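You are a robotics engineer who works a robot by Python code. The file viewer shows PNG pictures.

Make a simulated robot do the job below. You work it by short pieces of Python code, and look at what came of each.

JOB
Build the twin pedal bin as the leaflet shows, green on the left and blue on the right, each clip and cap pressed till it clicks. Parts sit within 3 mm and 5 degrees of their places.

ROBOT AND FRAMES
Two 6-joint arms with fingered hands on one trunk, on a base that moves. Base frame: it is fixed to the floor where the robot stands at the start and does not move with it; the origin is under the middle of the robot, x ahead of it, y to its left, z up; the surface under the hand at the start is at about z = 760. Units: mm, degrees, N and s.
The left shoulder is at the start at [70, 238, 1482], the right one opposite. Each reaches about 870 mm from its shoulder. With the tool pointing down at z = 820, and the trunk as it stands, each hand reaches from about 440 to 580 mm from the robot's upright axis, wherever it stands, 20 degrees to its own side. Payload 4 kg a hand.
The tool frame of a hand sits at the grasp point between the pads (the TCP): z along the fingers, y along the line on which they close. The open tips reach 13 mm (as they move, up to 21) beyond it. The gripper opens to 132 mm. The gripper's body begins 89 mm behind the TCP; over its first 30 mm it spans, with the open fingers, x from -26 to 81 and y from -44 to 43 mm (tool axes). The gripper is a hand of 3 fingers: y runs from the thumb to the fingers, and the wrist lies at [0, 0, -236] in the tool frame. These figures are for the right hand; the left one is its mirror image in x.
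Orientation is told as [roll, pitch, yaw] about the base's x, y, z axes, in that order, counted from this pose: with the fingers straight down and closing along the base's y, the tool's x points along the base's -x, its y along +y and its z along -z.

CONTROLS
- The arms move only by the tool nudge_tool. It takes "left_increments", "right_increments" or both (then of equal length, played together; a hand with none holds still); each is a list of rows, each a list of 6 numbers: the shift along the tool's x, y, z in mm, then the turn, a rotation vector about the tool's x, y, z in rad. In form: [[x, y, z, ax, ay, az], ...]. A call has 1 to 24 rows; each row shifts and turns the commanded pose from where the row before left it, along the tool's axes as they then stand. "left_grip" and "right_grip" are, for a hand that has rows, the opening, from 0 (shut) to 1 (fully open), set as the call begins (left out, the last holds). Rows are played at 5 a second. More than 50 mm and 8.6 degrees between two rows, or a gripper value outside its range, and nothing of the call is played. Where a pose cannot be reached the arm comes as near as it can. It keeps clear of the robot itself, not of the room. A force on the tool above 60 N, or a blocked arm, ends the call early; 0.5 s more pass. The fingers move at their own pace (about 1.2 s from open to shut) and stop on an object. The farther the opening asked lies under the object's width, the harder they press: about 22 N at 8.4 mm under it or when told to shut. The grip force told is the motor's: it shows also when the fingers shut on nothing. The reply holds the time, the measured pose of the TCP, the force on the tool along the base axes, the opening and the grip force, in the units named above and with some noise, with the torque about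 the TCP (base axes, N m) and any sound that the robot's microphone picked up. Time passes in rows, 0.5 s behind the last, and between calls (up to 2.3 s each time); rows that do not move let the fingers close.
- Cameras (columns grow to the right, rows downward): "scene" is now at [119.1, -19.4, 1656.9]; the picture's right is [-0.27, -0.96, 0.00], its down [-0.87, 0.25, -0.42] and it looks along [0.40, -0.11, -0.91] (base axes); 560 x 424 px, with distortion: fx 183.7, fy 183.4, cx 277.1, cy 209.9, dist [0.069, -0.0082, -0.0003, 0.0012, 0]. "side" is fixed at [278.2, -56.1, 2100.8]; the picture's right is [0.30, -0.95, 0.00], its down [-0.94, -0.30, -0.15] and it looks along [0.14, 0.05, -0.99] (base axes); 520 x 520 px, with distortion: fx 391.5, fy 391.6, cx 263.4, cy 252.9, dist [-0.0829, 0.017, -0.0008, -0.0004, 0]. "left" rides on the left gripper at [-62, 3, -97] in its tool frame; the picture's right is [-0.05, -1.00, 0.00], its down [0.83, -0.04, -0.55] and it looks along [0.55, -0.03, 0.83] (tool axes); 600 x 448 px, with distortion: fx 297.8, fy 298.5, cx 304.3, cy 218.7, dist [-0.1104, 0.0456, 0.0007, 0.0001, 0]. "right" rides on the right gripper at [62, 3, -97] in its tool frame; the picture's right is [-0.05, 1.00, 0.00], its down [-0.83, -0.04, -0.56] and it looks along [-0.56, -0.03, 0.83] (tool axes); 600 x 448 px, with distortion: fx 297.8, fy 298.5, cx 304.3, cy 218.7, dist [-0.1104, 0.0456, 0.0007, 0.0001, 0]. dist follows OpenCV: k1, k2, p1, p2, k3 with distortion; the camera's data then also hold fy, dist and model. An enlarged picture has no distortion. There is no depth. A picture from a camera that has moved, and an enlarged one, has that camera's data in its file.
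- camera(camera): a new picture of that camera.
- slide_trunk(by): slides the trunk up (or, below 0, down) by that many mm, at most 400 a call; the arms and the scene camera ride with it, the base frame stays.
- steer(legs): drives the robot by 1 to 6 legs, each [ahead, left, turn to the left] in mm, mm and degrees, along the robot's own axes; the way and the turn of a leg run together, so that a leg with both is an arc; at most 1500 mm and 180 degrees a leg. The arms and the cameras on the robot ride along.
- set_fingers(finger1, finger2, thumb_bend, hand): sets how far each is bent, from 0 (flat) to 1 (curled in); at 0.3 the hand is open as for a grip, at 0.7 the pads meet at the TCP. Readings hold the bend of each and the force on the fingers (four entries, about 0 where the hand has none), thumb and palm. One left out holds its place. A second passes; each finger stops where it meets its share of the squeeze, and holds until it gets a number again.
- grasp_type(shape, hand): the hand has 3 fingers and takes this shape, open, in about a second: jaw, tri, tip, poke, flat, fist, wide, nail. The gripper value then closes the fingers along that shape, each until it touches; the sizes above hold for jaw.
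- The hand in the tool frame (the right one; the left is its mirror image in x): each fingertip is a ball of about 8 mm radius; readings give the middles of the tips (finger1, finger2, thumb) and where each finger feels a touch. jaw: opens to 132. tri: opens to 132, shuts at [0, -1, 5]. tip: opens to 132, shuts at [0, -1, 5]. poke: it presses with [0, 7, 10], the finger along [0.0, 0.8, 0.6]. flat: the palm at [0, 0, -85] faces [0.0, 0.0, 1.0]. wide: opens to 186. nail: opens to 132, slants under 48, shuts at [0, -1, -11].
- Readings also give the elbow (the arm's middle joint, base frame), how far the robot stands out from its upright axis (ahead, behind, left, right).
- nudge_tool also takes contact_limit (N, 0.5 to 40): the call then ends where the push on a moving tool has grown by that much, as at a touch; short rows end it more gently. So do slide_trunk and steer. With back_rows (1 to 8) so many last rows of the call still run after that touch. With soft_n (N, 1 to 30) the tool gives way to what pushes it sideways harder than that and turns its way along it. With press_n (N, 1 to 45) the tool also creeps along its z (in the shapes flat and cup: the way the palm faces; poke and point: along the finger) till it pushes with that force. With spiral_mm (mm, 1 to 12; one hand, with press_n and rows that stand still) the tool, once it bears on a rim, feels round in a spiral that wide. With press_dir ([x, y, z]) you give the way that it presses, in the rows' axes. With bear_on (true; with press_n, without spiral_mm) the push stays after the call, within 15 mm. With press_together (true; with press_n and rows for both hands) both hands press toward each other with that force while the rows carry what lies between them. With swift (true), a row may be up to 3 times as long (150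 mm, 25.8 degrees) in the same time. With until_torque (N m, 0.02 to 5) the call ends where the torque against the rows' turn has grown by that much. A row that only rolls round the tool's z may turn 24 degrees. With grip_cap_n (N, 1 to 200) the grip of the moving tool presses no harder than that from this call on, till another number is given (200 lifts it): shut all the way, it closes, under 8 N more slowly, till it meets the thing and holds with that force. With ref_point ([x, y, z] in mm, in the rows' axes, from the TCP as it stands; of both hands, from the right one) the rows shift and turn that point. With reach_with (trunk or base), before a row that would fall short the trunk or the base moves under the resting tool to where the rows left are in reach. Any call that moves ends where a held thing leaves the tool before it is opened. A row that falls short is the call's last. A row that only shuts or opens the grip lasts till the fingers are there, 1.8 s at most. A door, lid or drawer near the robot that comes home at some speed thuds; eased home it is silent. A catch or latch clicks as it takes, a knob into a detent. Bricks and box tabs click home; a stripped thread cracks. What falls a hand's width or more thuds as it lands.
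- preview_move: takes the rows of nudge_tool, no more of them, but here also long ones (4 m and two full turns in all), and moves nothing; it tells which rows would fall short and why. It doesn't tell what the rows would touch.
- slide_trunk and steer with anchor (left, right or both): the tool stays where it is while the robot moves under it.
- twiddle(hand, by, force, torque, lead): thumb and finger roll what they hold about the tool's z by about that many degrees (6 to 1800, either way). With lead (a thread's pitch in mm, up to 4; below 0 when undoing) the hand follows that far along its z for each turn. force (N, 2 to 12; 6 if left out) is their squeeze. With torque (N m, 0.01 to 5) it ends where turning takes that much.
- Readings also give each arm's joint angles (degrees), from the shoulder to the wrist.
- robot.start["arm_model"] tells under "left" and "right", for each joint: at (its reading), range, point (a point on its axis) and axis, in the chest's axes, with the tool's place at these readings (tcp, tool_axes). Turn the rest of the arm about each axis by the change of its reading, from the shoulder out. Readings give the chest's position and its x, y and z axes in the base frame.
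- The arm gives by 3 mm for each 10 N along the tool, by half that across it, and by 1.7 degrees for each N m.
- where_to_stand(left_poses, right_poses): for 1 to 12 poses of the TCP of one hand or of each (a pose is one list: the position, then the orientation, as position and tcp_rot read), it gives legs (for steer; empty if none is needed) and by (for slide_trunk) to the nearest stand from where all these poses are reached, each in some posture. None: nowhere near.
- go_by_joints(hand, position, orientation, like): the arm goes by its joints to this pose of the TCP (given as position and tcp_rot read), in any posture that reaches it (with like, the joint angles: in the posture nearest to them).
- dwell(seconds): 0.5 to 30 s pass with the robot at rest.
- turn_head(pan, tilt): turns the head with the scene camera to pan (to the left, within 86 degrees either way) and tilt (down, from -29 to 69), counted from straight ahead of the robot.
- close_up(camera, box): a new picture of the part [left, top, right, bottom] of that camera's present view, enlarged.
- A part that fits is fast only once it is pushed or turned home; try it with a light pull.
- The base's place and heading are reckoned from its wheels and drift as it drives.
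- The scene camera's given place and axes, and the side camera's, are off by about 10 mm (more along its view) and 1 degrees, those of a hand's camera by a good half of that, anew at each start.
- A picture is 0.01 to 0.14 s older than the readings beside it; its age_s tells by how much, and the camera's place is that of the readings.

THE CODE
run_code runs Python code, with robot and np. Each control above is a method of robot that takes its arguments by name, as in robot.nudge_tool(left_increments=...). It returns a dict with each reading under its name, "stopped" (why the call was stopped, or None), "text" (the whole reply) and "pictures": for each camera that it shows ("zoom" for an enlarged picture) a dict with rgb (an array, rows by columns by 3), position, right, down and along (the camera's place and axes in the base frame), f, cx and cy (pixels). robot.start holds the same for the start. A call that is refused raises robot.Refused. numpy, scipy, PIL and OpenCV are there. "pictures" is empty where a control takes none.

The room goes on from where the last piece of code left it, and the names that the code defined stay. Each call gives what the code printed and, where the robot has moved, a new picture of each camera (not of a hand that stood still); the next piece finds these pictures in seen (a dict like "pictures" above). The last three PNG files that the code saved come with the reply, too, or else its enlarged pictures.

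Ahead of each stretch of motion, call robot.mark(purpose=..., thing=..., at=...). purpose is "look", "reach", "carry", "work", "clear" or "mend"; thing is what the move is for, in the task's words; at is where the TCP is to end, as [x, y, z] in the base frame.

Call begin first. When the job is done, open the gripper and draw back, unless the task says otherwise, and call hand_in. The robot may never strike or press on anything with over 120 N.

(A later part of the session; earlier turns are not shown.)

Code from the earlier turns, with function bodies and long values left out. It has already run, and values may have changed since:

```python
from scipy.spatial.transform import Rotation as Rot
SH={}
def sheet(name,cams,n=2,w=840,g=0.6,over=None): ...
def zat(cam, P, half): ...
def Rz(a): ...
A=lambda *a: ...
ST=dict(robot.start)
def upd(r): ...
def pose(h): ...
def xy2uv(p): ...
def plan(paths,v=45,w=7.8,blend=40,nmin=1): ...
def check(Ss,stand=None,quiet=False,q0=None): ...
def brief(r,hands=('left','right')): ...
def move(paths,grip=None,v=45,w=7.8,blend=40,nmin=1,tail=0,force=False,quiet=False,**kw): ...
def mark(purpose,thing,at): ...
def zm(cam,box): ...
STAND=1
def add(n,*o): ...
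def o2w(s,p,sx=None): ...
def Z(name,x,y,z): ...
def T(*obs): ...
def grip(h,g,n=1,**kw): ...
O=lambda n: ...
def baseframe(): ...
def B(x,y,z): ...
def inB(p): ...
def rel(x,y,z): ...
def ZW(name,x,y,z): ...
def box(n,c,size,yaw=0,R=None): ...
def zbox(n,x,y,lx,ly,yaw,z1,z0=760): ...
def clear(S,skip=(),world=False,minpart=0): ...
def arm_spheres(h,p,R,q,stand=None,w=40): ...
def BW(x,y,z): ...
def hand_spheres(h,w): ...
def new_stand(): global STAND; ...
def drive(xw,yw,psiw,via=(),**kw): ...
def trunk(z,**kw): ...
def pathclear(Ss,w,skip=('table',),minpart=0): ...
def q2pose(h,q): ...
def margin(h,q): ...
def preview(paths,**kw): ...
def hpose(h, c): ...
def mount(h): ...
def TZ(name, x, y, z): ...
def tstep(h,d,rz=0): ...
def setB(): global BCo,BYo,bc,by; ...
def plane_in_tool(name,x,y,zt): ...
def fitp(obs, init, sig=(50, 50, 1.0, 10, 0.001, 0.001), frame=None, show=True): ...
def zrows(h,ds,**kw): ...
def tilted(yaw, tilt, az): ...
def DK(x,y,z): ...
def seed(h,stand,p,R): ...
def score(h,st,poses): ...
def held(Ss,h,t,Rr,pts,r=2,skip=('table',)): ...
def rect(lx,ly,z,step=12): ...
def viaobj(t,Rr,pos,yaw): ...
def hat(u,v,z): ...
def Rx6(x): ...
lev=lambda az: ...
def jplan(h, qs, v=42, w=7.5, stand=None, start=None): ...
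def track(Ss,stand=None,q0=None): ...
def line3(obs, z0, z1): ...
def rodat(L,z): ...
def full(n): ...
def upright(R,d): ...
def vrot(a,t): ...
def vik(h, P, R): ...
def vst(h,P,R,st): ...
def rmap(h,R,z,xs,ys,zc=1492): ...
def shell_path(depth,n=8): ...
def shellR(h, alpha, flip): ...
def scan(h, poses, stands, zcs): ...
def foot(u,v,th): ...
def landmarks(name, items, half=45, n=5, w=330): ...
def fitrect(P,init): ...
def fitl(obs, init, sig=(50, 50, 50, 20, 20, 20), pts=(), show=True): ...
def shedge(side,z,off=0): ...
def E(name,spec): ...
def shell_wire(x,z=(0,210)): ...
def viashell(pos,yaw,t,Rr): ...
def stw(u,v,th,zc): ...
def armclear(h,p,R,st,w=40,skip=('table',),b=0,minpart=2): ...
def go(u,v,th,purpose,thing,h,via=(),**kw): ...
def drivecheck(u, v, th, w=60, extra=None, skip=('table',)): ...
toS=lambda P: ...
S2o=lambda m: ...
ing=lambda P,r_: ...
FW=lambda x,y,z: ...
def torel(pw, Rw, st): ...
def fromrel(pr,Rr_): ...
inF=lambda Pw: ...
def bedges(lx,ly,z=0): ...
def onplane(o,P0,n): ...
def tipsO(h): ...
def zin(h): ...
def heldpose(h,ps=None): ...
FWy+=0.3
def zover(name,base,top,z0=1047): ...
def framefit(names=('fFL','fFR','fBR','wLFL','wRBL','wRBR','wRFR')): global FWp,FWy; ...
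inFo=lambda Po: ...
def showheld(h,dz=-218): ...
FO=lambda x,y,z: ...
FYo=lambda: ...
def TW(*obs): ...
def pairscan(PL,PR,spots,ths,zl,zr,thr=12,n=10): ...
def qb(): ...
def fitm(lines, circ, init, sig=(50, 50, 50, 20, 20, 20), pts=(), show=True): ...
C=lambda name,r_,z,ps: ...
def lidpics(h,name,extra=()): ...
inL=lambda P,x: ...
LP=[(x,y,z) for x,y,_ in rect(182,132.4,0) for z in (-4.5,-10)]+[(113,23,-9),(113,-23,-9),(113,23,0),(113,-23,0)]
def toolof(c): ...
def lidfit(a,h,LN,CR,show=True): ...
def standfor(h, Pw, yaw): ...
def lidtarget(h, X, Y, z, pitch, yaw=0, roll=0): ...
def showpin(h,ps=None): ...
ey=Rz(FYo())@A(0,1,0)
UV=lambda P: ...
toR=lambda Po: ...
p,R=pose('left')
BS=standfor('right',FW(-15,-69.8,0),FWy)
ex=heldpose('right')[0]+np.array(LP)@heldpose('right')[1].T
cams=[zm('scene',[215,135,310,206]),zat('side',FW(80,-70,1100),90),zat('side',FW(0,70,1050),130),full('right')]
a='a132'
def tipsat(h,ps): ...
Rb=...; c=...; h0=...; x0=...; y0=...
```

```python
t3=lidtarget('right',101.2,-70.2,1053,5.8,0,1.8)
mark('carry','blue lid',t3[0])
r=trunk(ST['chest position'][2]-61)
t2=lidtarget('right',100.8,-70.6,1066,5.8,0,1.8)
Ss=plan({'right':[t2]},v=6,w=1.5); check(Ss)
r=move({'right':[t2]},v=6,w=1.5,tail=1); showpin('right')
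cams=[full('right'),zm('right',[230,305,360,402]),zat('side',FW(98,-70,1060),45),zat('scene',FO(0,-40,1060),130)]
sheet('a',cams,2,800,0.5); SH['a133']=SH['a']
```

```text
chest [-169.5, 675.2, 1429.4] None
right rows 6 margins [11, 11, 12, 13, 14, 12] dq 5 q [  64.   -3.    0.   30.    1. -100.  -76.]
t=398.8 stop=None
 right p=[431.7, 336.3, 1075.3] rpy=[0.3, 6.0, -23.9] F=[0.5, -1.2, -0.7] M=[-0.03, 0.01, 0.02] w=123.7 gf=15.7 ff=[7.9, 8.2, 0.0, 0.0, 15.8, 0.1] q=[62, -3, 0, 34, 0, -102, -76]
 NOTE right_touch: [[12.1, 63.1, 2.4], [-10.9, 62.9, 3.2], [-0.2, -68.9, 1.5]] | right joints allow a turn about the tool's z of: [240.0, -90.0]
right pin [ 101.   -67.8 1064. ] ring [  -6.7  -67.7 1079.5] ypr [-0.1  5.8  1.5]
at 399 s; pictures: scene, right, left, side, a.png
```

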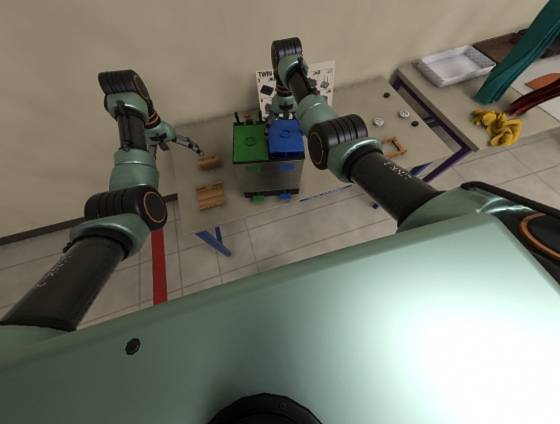

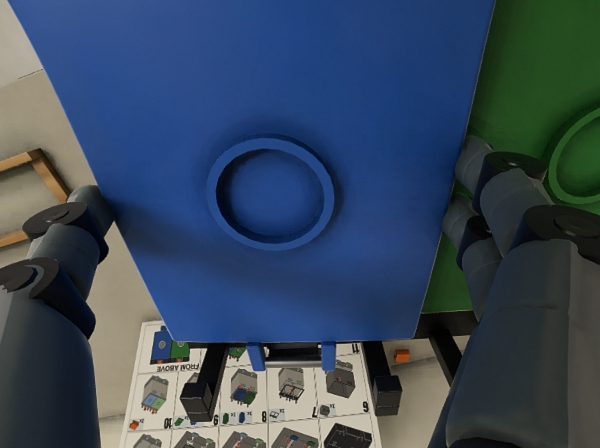

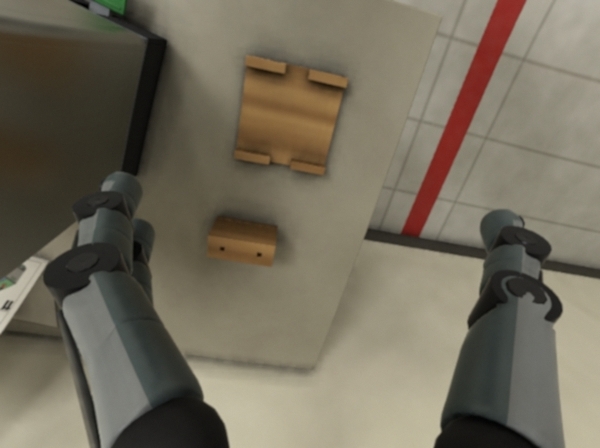

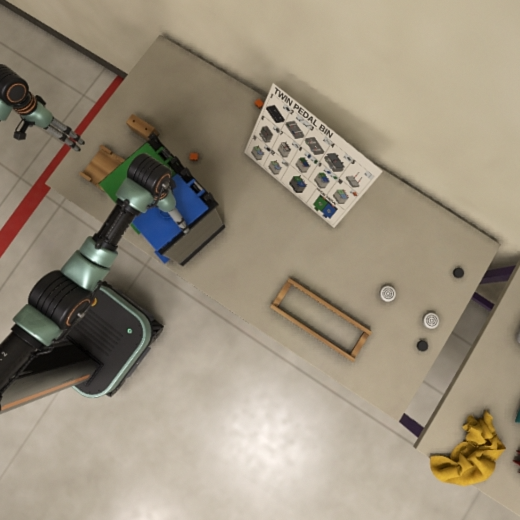

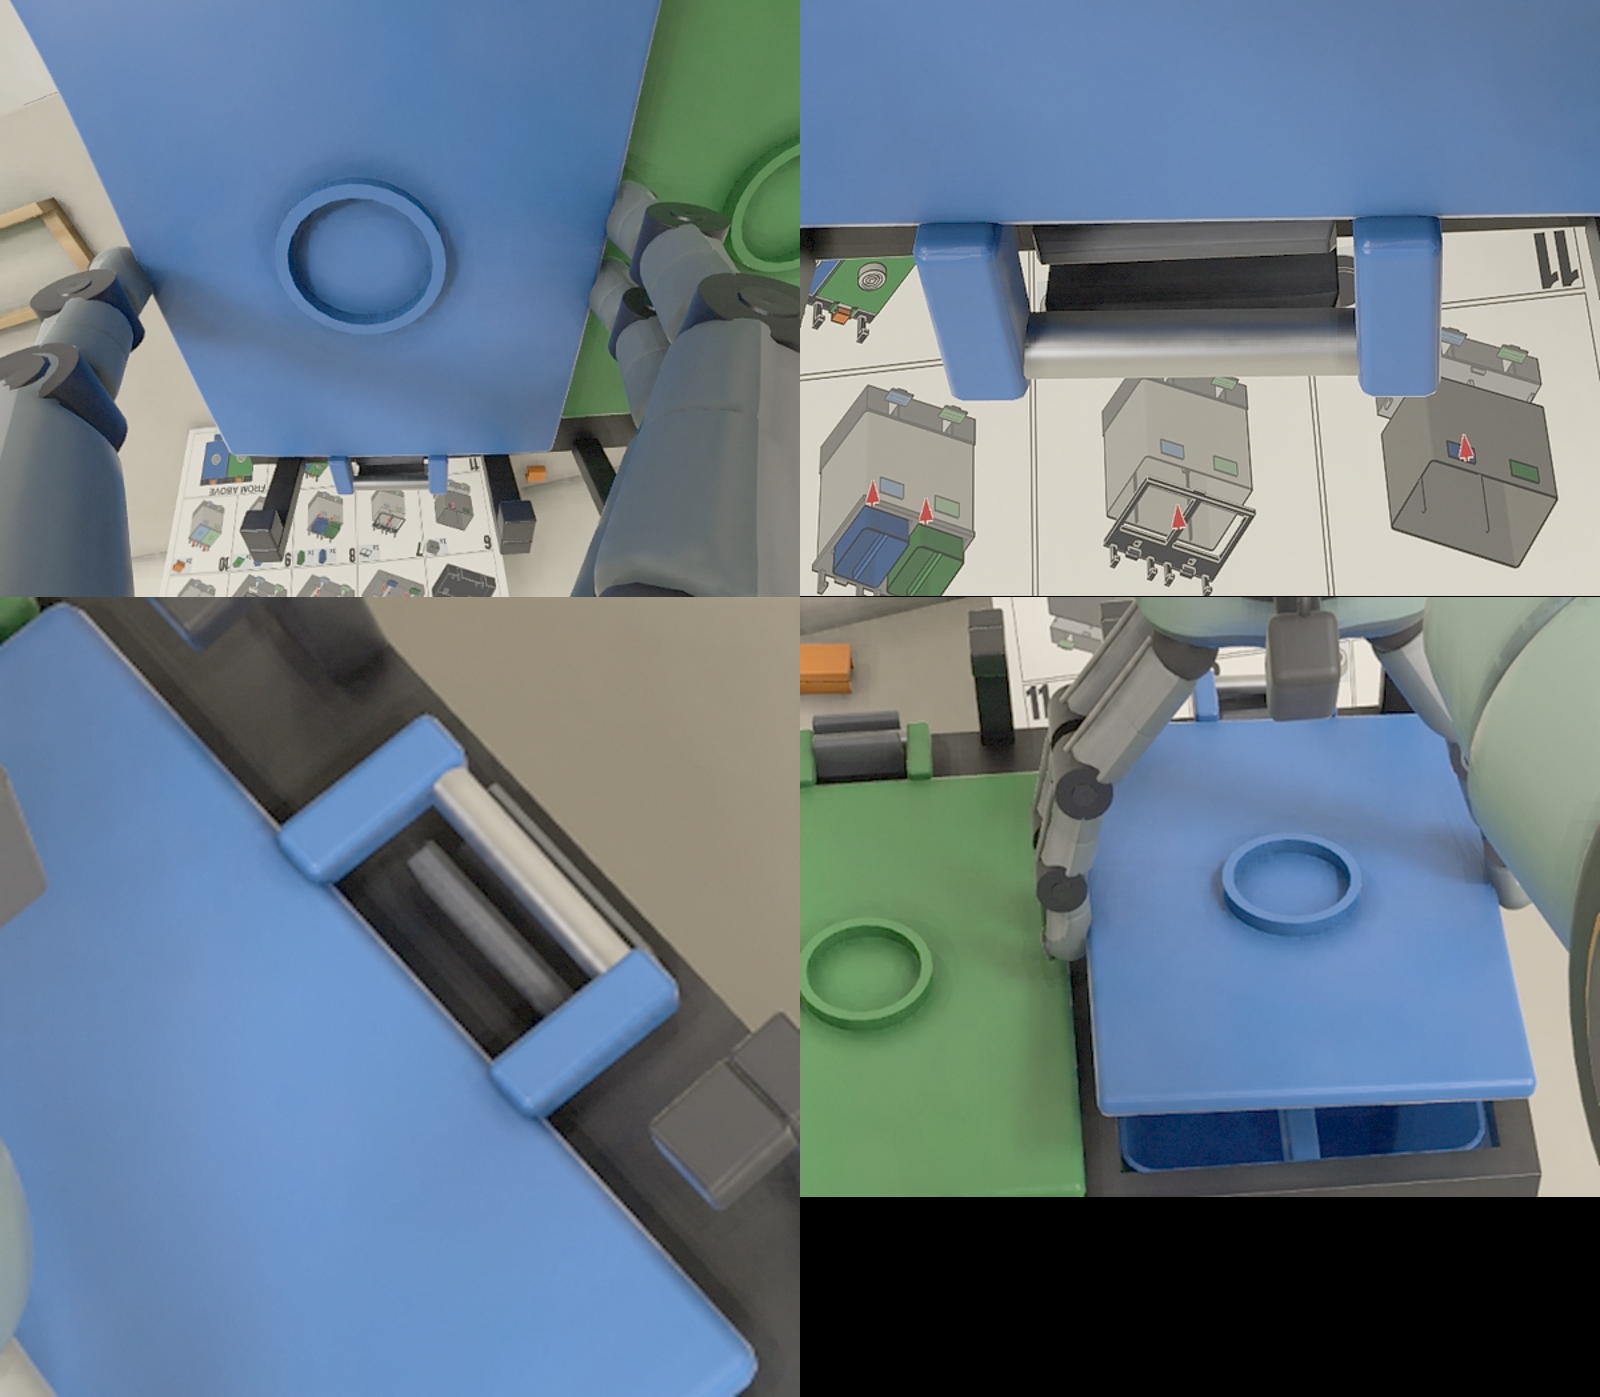

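```python
a='a133'
for nm,o in (('pin +Y end',((a,1356,341),(a,451,784))),('front wall inner top +Y',((a,1335,251),(a,432,841)))):
    P,e_=T(*o); print(nm,inFo(P),np.round(e_,1))
zp_=1065
print('right cam, pin ends',[inFo(Z(a,x,y,zp_)) for x,y in [(1027,346),(1356,341)]],'front inner',[inFo(Z(a,x,y,1057)) for x,y in [(1038,264),(1335,251)]])
print('side: pin',[inFo(Z(a,x,y,zp_)) for x,y in [(451,784),(613,956)]],'back top',[inFo(Z(a,x,y,1057)) for x,y in [(495,784),(640,940)]],'front top outer',[inFo(Z(a,x,y,1056.5)) for x,y in [(409,860),(535,995)]])
print('plate back',[inFo(Z(a,x,y,z)) for x,y,z in [(82,612,1068),(750,1345,1064.7)]])
showpin('right',toolof(SH[a][0][0]))
```

```text
pin +Y end [ 103.5  -53.8 1063.3] [0.1 0.1]
front wall inner top +Y [  97.4  -55.5 1057.7] [0.1 0.1]
right cam, pin ends [array([  99.9,  -85.5, 1065. ]), array([ 101.2,  -53.8, 1065. ])] front inner [array([  98.4,  -85.2, 1057. ]), array([  98.4,  -55.4, 1057. ])]
side: pin [array([ 103.4,  -54.3, 1065. ]), array([ 103.5,  -84.6, 1065. ])] back top [array([ 108.2,  -55.1, 1057. ]), array([ 108.1,  -82.6, 1057. ])] front top outer [array([  93.8,  -55. , 1056.5]), array([  93.8,  -78.8, 1056.5])]
plate back [array([  84. ,   -7.6, 1068. ]), array([  83.2, -133.2, 1064.7])]
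right pin [ 101.6  -69.6 1064.3] ring [  -6.1  -69.4 1080. ] ypr [-0.2  5.8  1.5]
at 399 s; pictures: none, as the robot has not moved
```

```python
def shift(h,dX,dY,dz=0,n=1,tail=1,**kw):
    p,R=pose(h); d=Rz(FYo())@A(dX,dY,dz)
    rows=[[float(x) for x in R.T@d/n]+[0.,0.,0.] for _ in range(n)]+[[0.]*6]*tail
    r=upd(robot.nudge_tool(**{h+'_increments':rows},**kw)); brief(r,[h]); return r
r=shift('right',-2.0,-0.7,-1.5,n=2); showpin('right')
cams=[zm('right',[230,305,360,402]),zat('side',FW(98,-70,1060),45)]
sheet('a',cams,2,800,0.5); SH['a134']=SH['a']
```

```text
t=399.4 stop=None
 right p=[428.3, 334.6, 1074.1] rpy=[0.3, 5.9, -23.9] F=[1.3, 0.6, -1.5] M=[0.01, 0.02, -0.01] w=123.7 gf=16.3 ff=[7.9, 8.1, 0.0, 0.0, 15.8, 0.0] q=[61, -3, 0, 36, 0, -103, -76]
 NOTE right_touch: [[12.0, 62.6, 2.7], [-10.3, 62.9, 3.0], [0.3, -69.6, 1.5]] | right joints allow a turn about the tool's z of: [240.0, -90.0]
right pin [  98.6  -70.7 1063. ] ring [  -9.1  -70.6 1078.3] ypr [-0.1  5.7  1.5]
at 399 s; pictures: scene, right, side, a.png
```

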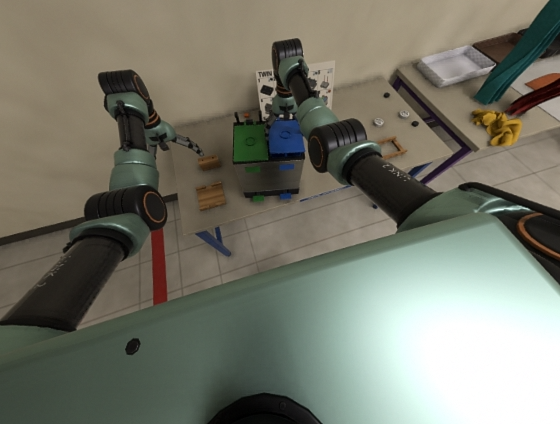

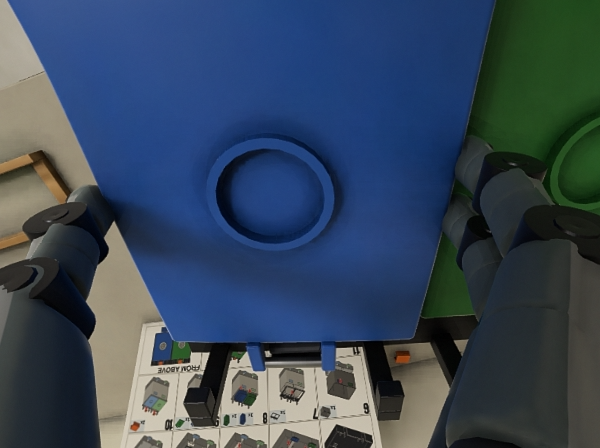

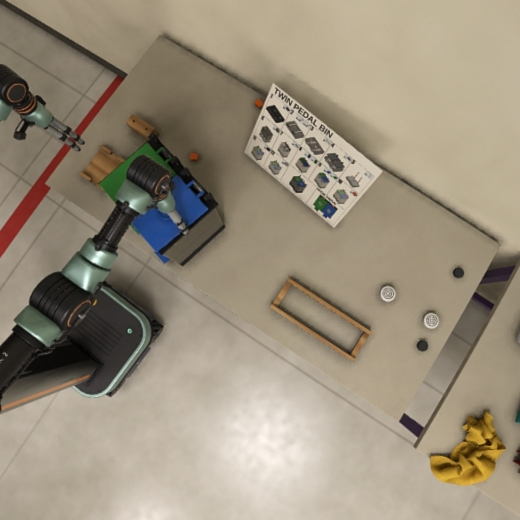

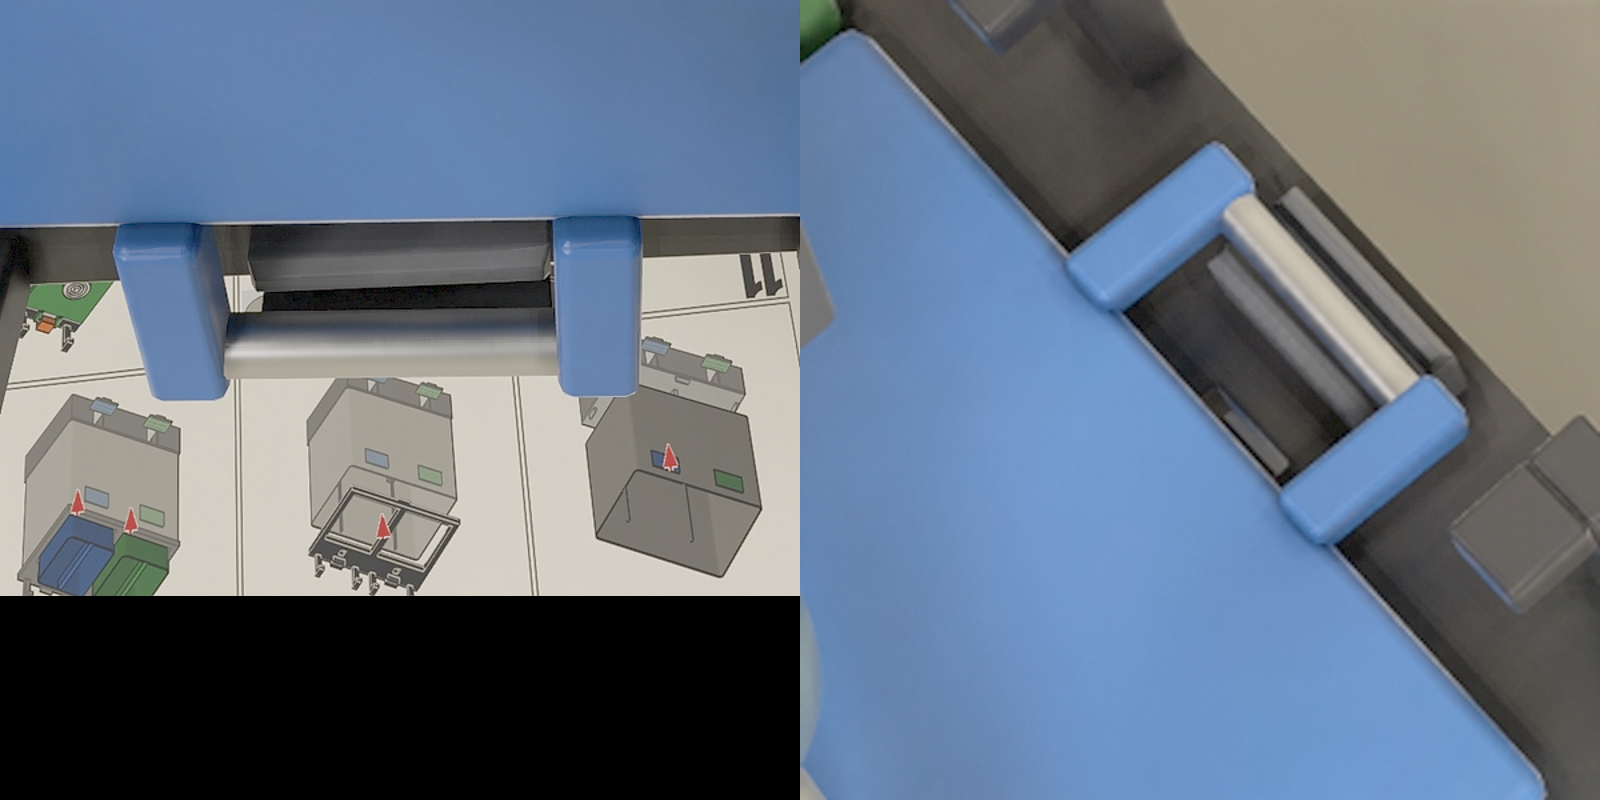

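```python
a='a134'
print('side: pin',[inFo(Z(a,x,y,1062.5)) for x,y in [(1238,208),(1398,380)]])
print('right cam, pin ends',[inFo(Z(a,x,y,1062.3)) for x,y in [(227,346),(556,341)]],'front inner',[inFo(Z(a,x,y,1057)) for x,y in [(252,291),(548,277)]])
r=trunk(ST['chest position'][2]-9,contact_limit=2); brief(r,['right']); showpin('right'); print([inFo(t) for t in tipsO('right')])
cams=[zm('right',[230,305,360,402]),zat('side',FW(98,-70,1055),45),zat('scene',FO(0,-10,1055),60),zm('right',[400,120,520,250])]
sheet('a',cams,2,800,0.5); SH['a135']=SH['a']
```

```text
side: pin [array([ 100.6,  -54.3, 1062.5]), array([ 100.6,  -84.5, 1062.5])]
right cam, pin ends [array([  99.4,  -87.4, 1062.3]), array([ 100.7,  -55.1, 1062.3])] front inner [array([  98.4,  -85.3, 1057. ]), array([  98.1,  -55.5, 1057. ])]
chest [-167.7, 674.5, 1421.7] None
t=400.6 stop=None
 right p=[428.1, 333.5, 1066.0] rpy=[0.3, 5.8, -23.8] F=[0.8, -0.2, -0.7] M=[0.01, -0.04, 0.07] w=123.7 gf=15.9 ff=[8.0, 8.3, 0.0, 0.1, 15.6, 0.1] q=[61, -3, 0, 36, 0, -103, -76]
 NOTE right_touch: [[11.9, 63.3, 3.0], [-11.4, 63.1, 3.5], [0.0, -69.1, 0.7]]
right pin [  98.9  -71.7 1055. ] ring [  -8.8  -71.7 1070.2] ypr [-0.   5.6  1.5]
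[array([ -19.8,    1.2, 1062.7]), array([   5. ,    0.4, 1060.5]), array([  -7.8, -145. , 1061.9])]
at 401 s; pictures: scene, right, left, side, a.png
```

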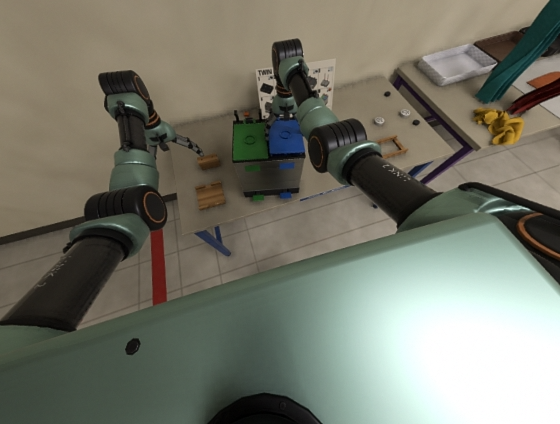

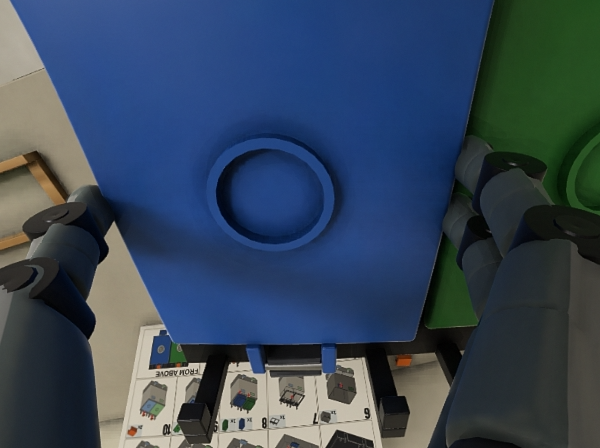

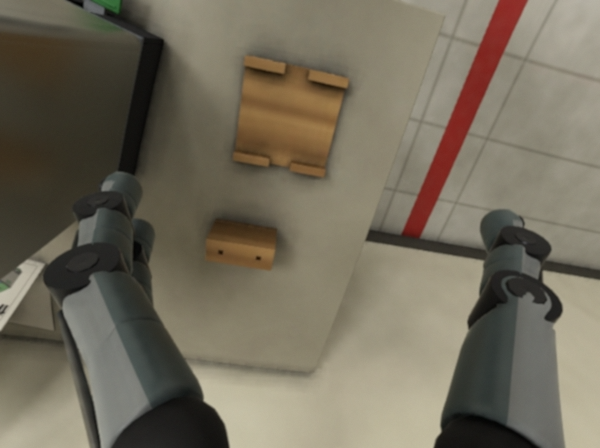

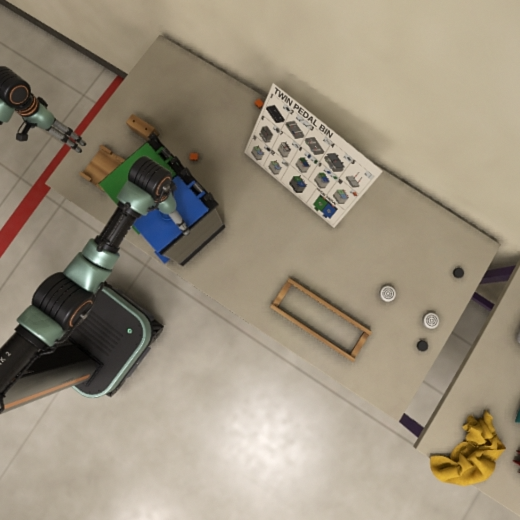

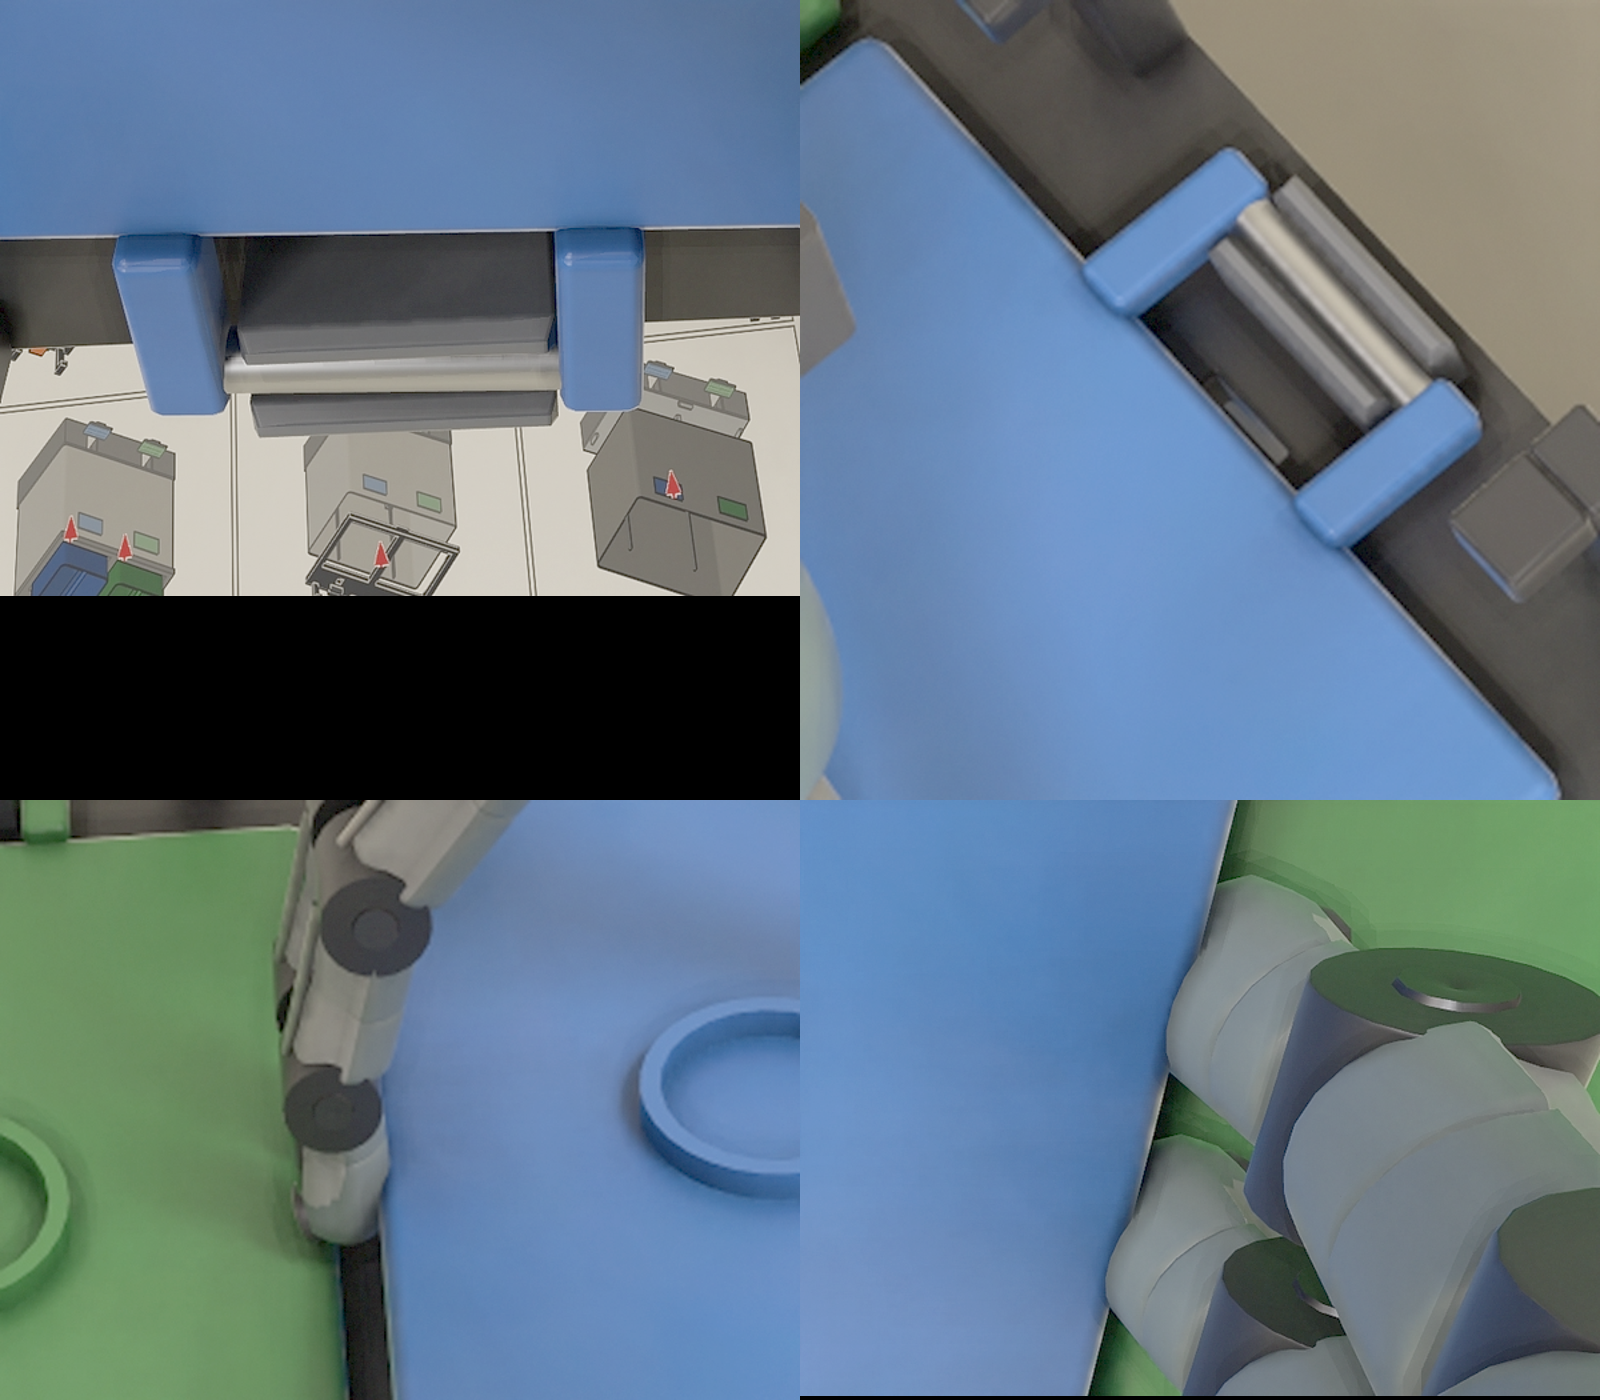

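```python
import inspect
c1=zat('side',FW(101,-69.8,1055),50); c2=zat('right',FO(101,-69.8,1055),50); c3=zat('side',FW(0,0,1050),170); c4=full('right')
sheet('a',[c1,c2,c3,c4],2,760); SH['a136']=SH['a']
print(pose('right'), inFo(pose('right')[0]))
```

```text
(array([ 428.1,  333.5, 1066. ]), array([[-0.9,  0.4, -0.1],
       [ 0.4,  0.9,  0. ],
       [ 0.1,  0. , -1. ]])) [  -6.2  -68.1 1066. ]
at 401 s; pictures: a.png
```

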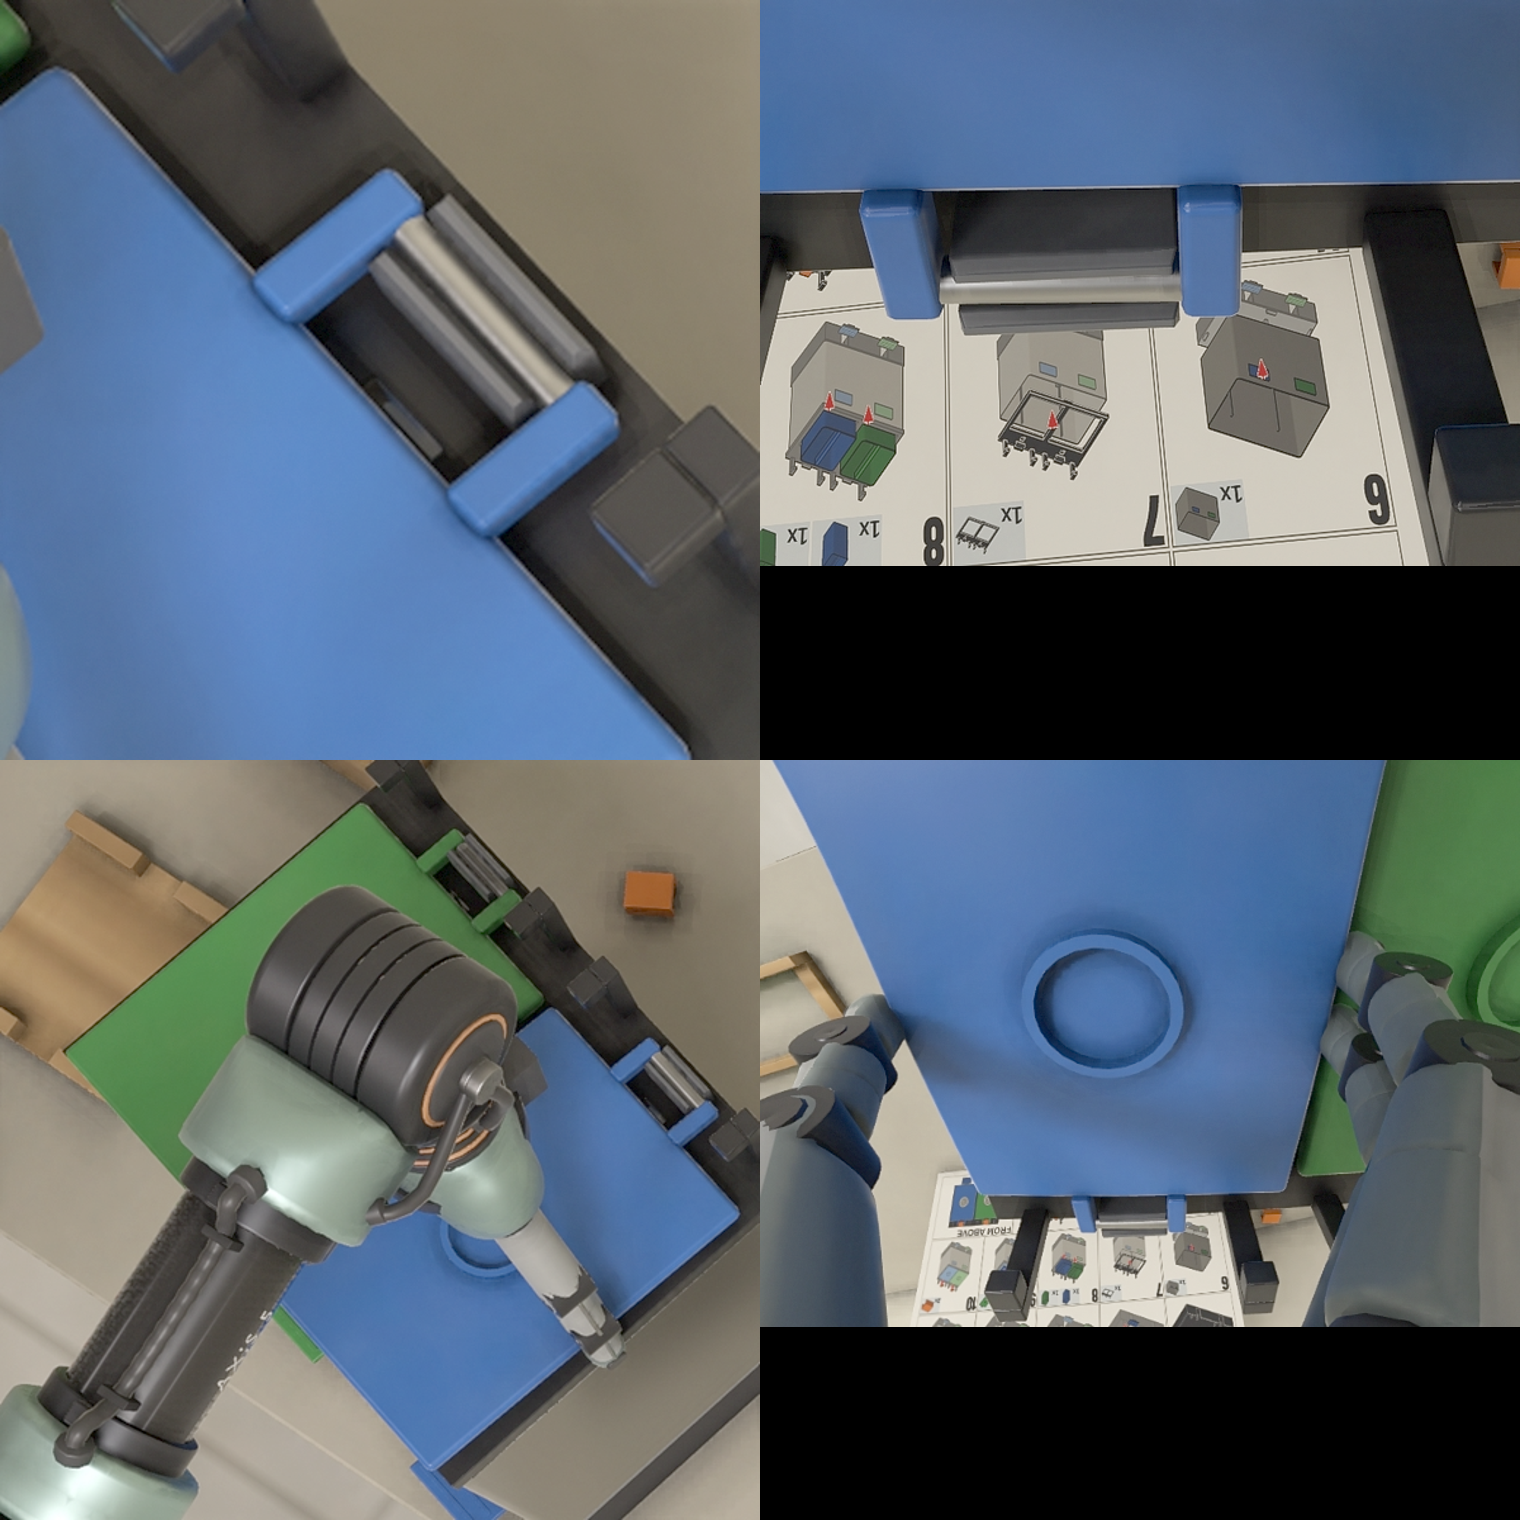

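```python
p,R=pose('right'); Yax=Rz(FYo())@A(0,1,0)
R2=Rot.from_rotvec(np.radians(1.3)*Yax).as_matrix()@R
p2=p+Rz(FYo())@A(0.3,0.7,-0.8)
showpin('right'); showpin('right',(p2,R2))
mark('carry','blue lid',p2)
r=move({'right':[(p2,R2)]},nmin=2,tail=1)
showpin('right')
c1=zat('side',FW(101,-69.8,1055),50); c2=zat('right',FO(101,-69.8,1055),50); c4=full('right'); c3=zat('right',FO(-6,0,1052),35)
sheet('a',[c1,c2,c3,c4],2,760); SH['a137']=SH['a']
```

```text
right pin [  98.9  -71.7 1055. ] ring [  -8.8  -71.7 1070.2] ypr [-0.   5.6  1.5]
right pin [  98.9  -71.  1051.9] ring [  -8.4  -71.  1069.5] ypr [-0.   6.9  1.5]
t=401.4 stop=None
 right p=[429.0, 336.0, 1066.8] rpy=[0.8, 7.3, -23.9] F=[0.4, 0.4, 1.7] M=[0.11, -0.1, 0.0] w=123.6 gf=15.9 ff=[8.1, 9.9, 0.1, 0.0, 15.6, 0.0] q=[64, -3, 0, 31, 1, -101, -76]
 NOTE right_touch: [[12.0, 62.8, 3.3], [-12.4, 65.2, 4.6], [-0.2, -69.4, 0.4]] | right joints allow a turn about the tool's z of: [240.0, -90.0]
right pin [  98.4  -69.2 1053.1] ring [  -8.9  -69.1 1071.1] ypr [-0.1  7.1  2. ]
at 401 s; pictures: scene, side, a.png
```

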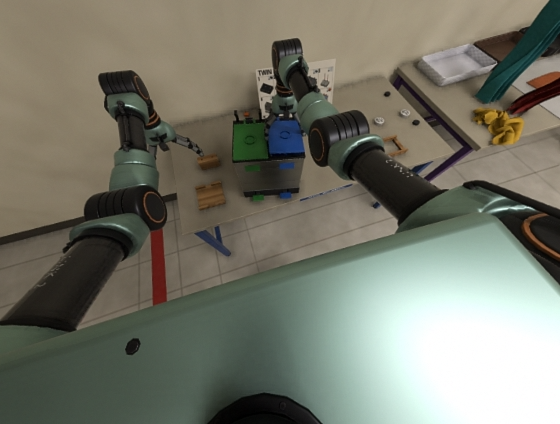

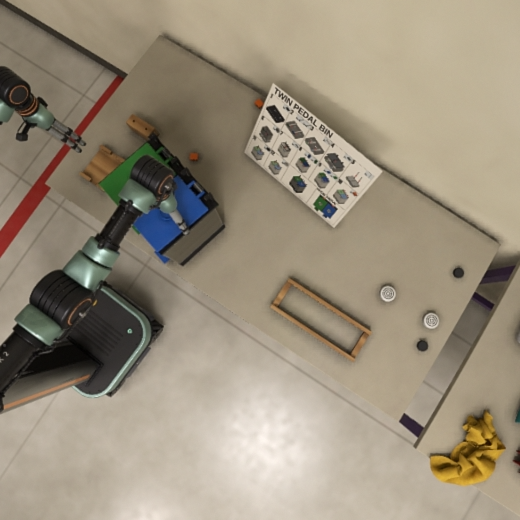

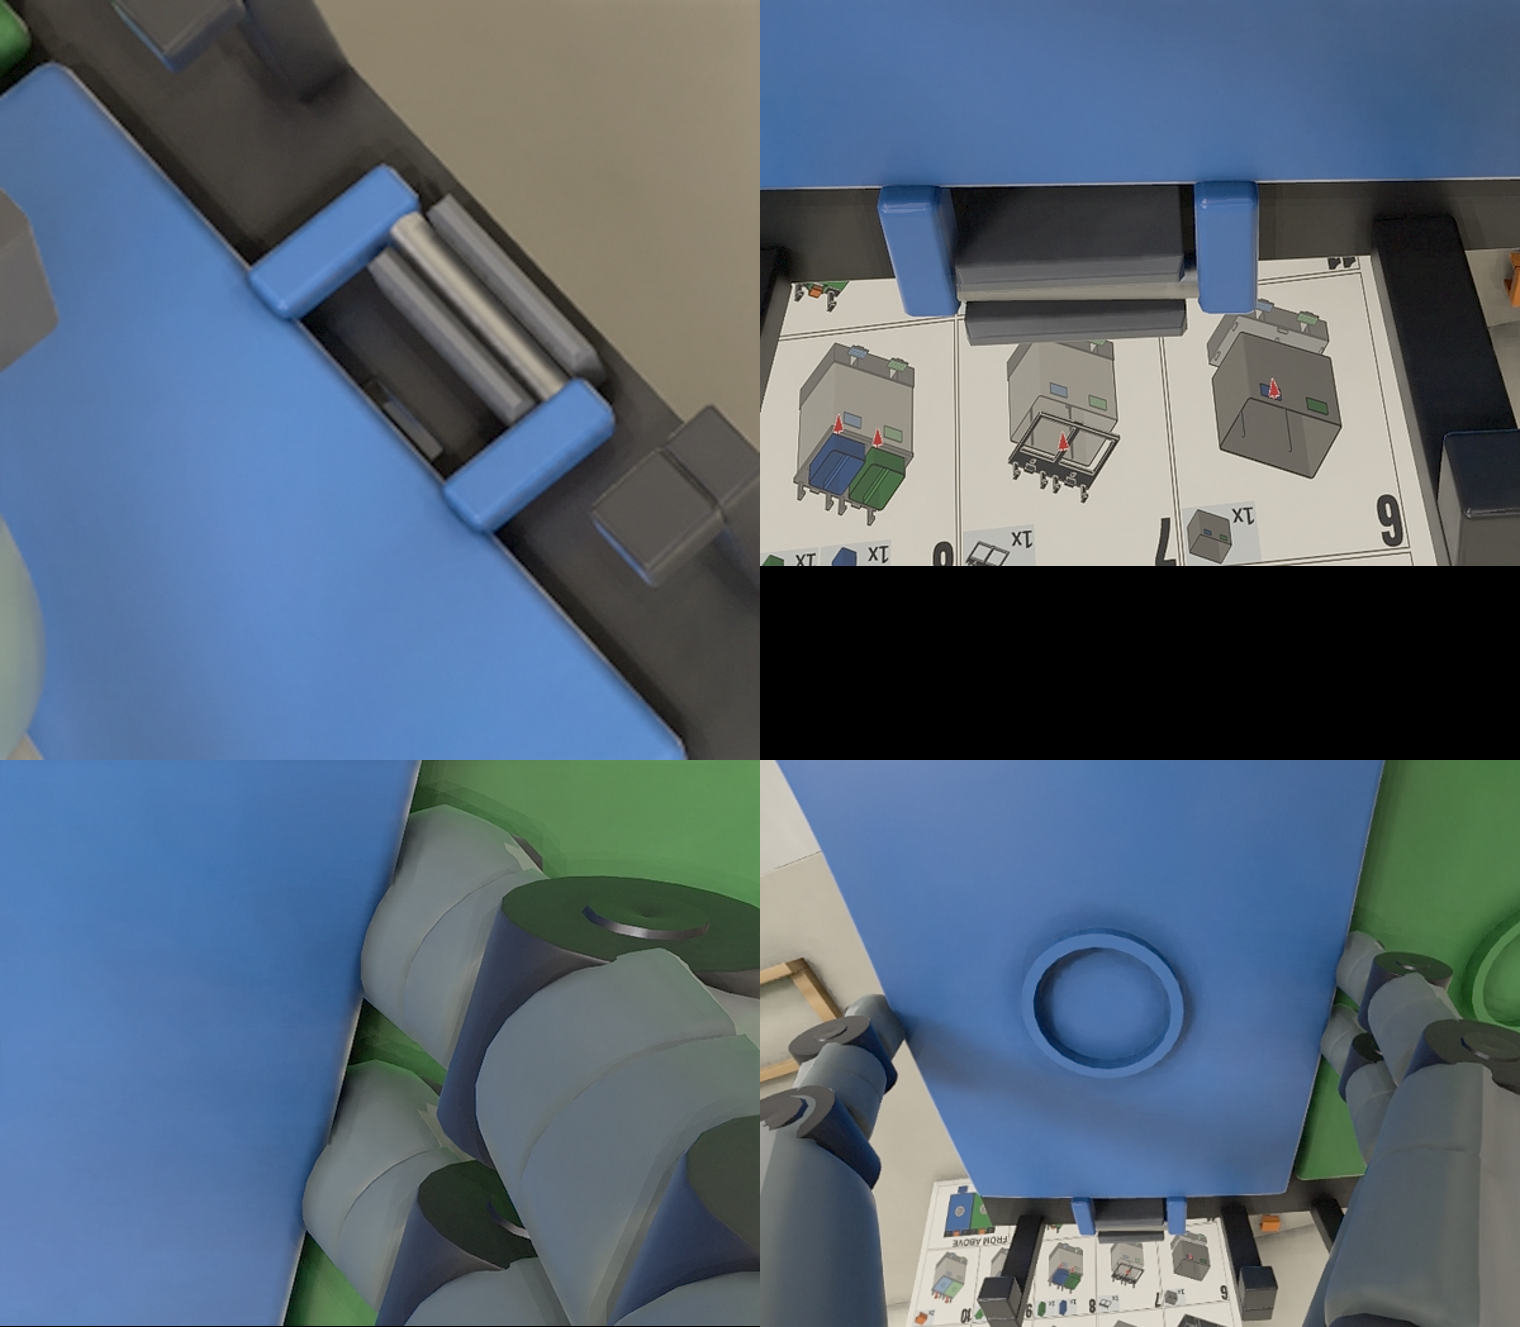

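```python
mark('clear','blue lid',pose('right')[0])
r=grip('right',0.8)
c1=zat('side',FW(101,-69.8,1055),50); c2=zat('right',FO(101,-69.8,1055),50); c4=full('right'); c3=zat('side',FW(0,0,1050),170)
sheet('a',[c1,c2,c3,c4],2,760); SH['a138']=SH['a']
```

```text
t=402.8 stop=None
 right p=[429.3, 334.4, 1065.0] rpy=[0.6, 7.1, -23.8] F=[-1.0, -0.2, -1.1] M=[-0.01, -0.03, -0.02] w=147.5 gf=0.1 ff=[0.1, 0.0, 0.0, 0.1, 0.1, 0.1] q=[64, -3, 0, 31, 1, -101, -76]
 NOTE left_mean force: [-0.11, -0.18, -0.26] | right_mean force: [-0.08, -0.25, 0.5] | right joints allow a turn about the tool's z of: [240.0, -90.0]
  tips [[11.8, 81.9, 0.1], [-11.9, 82.8, -0.1], [0.4, -83.4, -0.9]] bend [0.22, 0.22, 0.21]
at 403 s; pictures: scene, right, side, a.png
```

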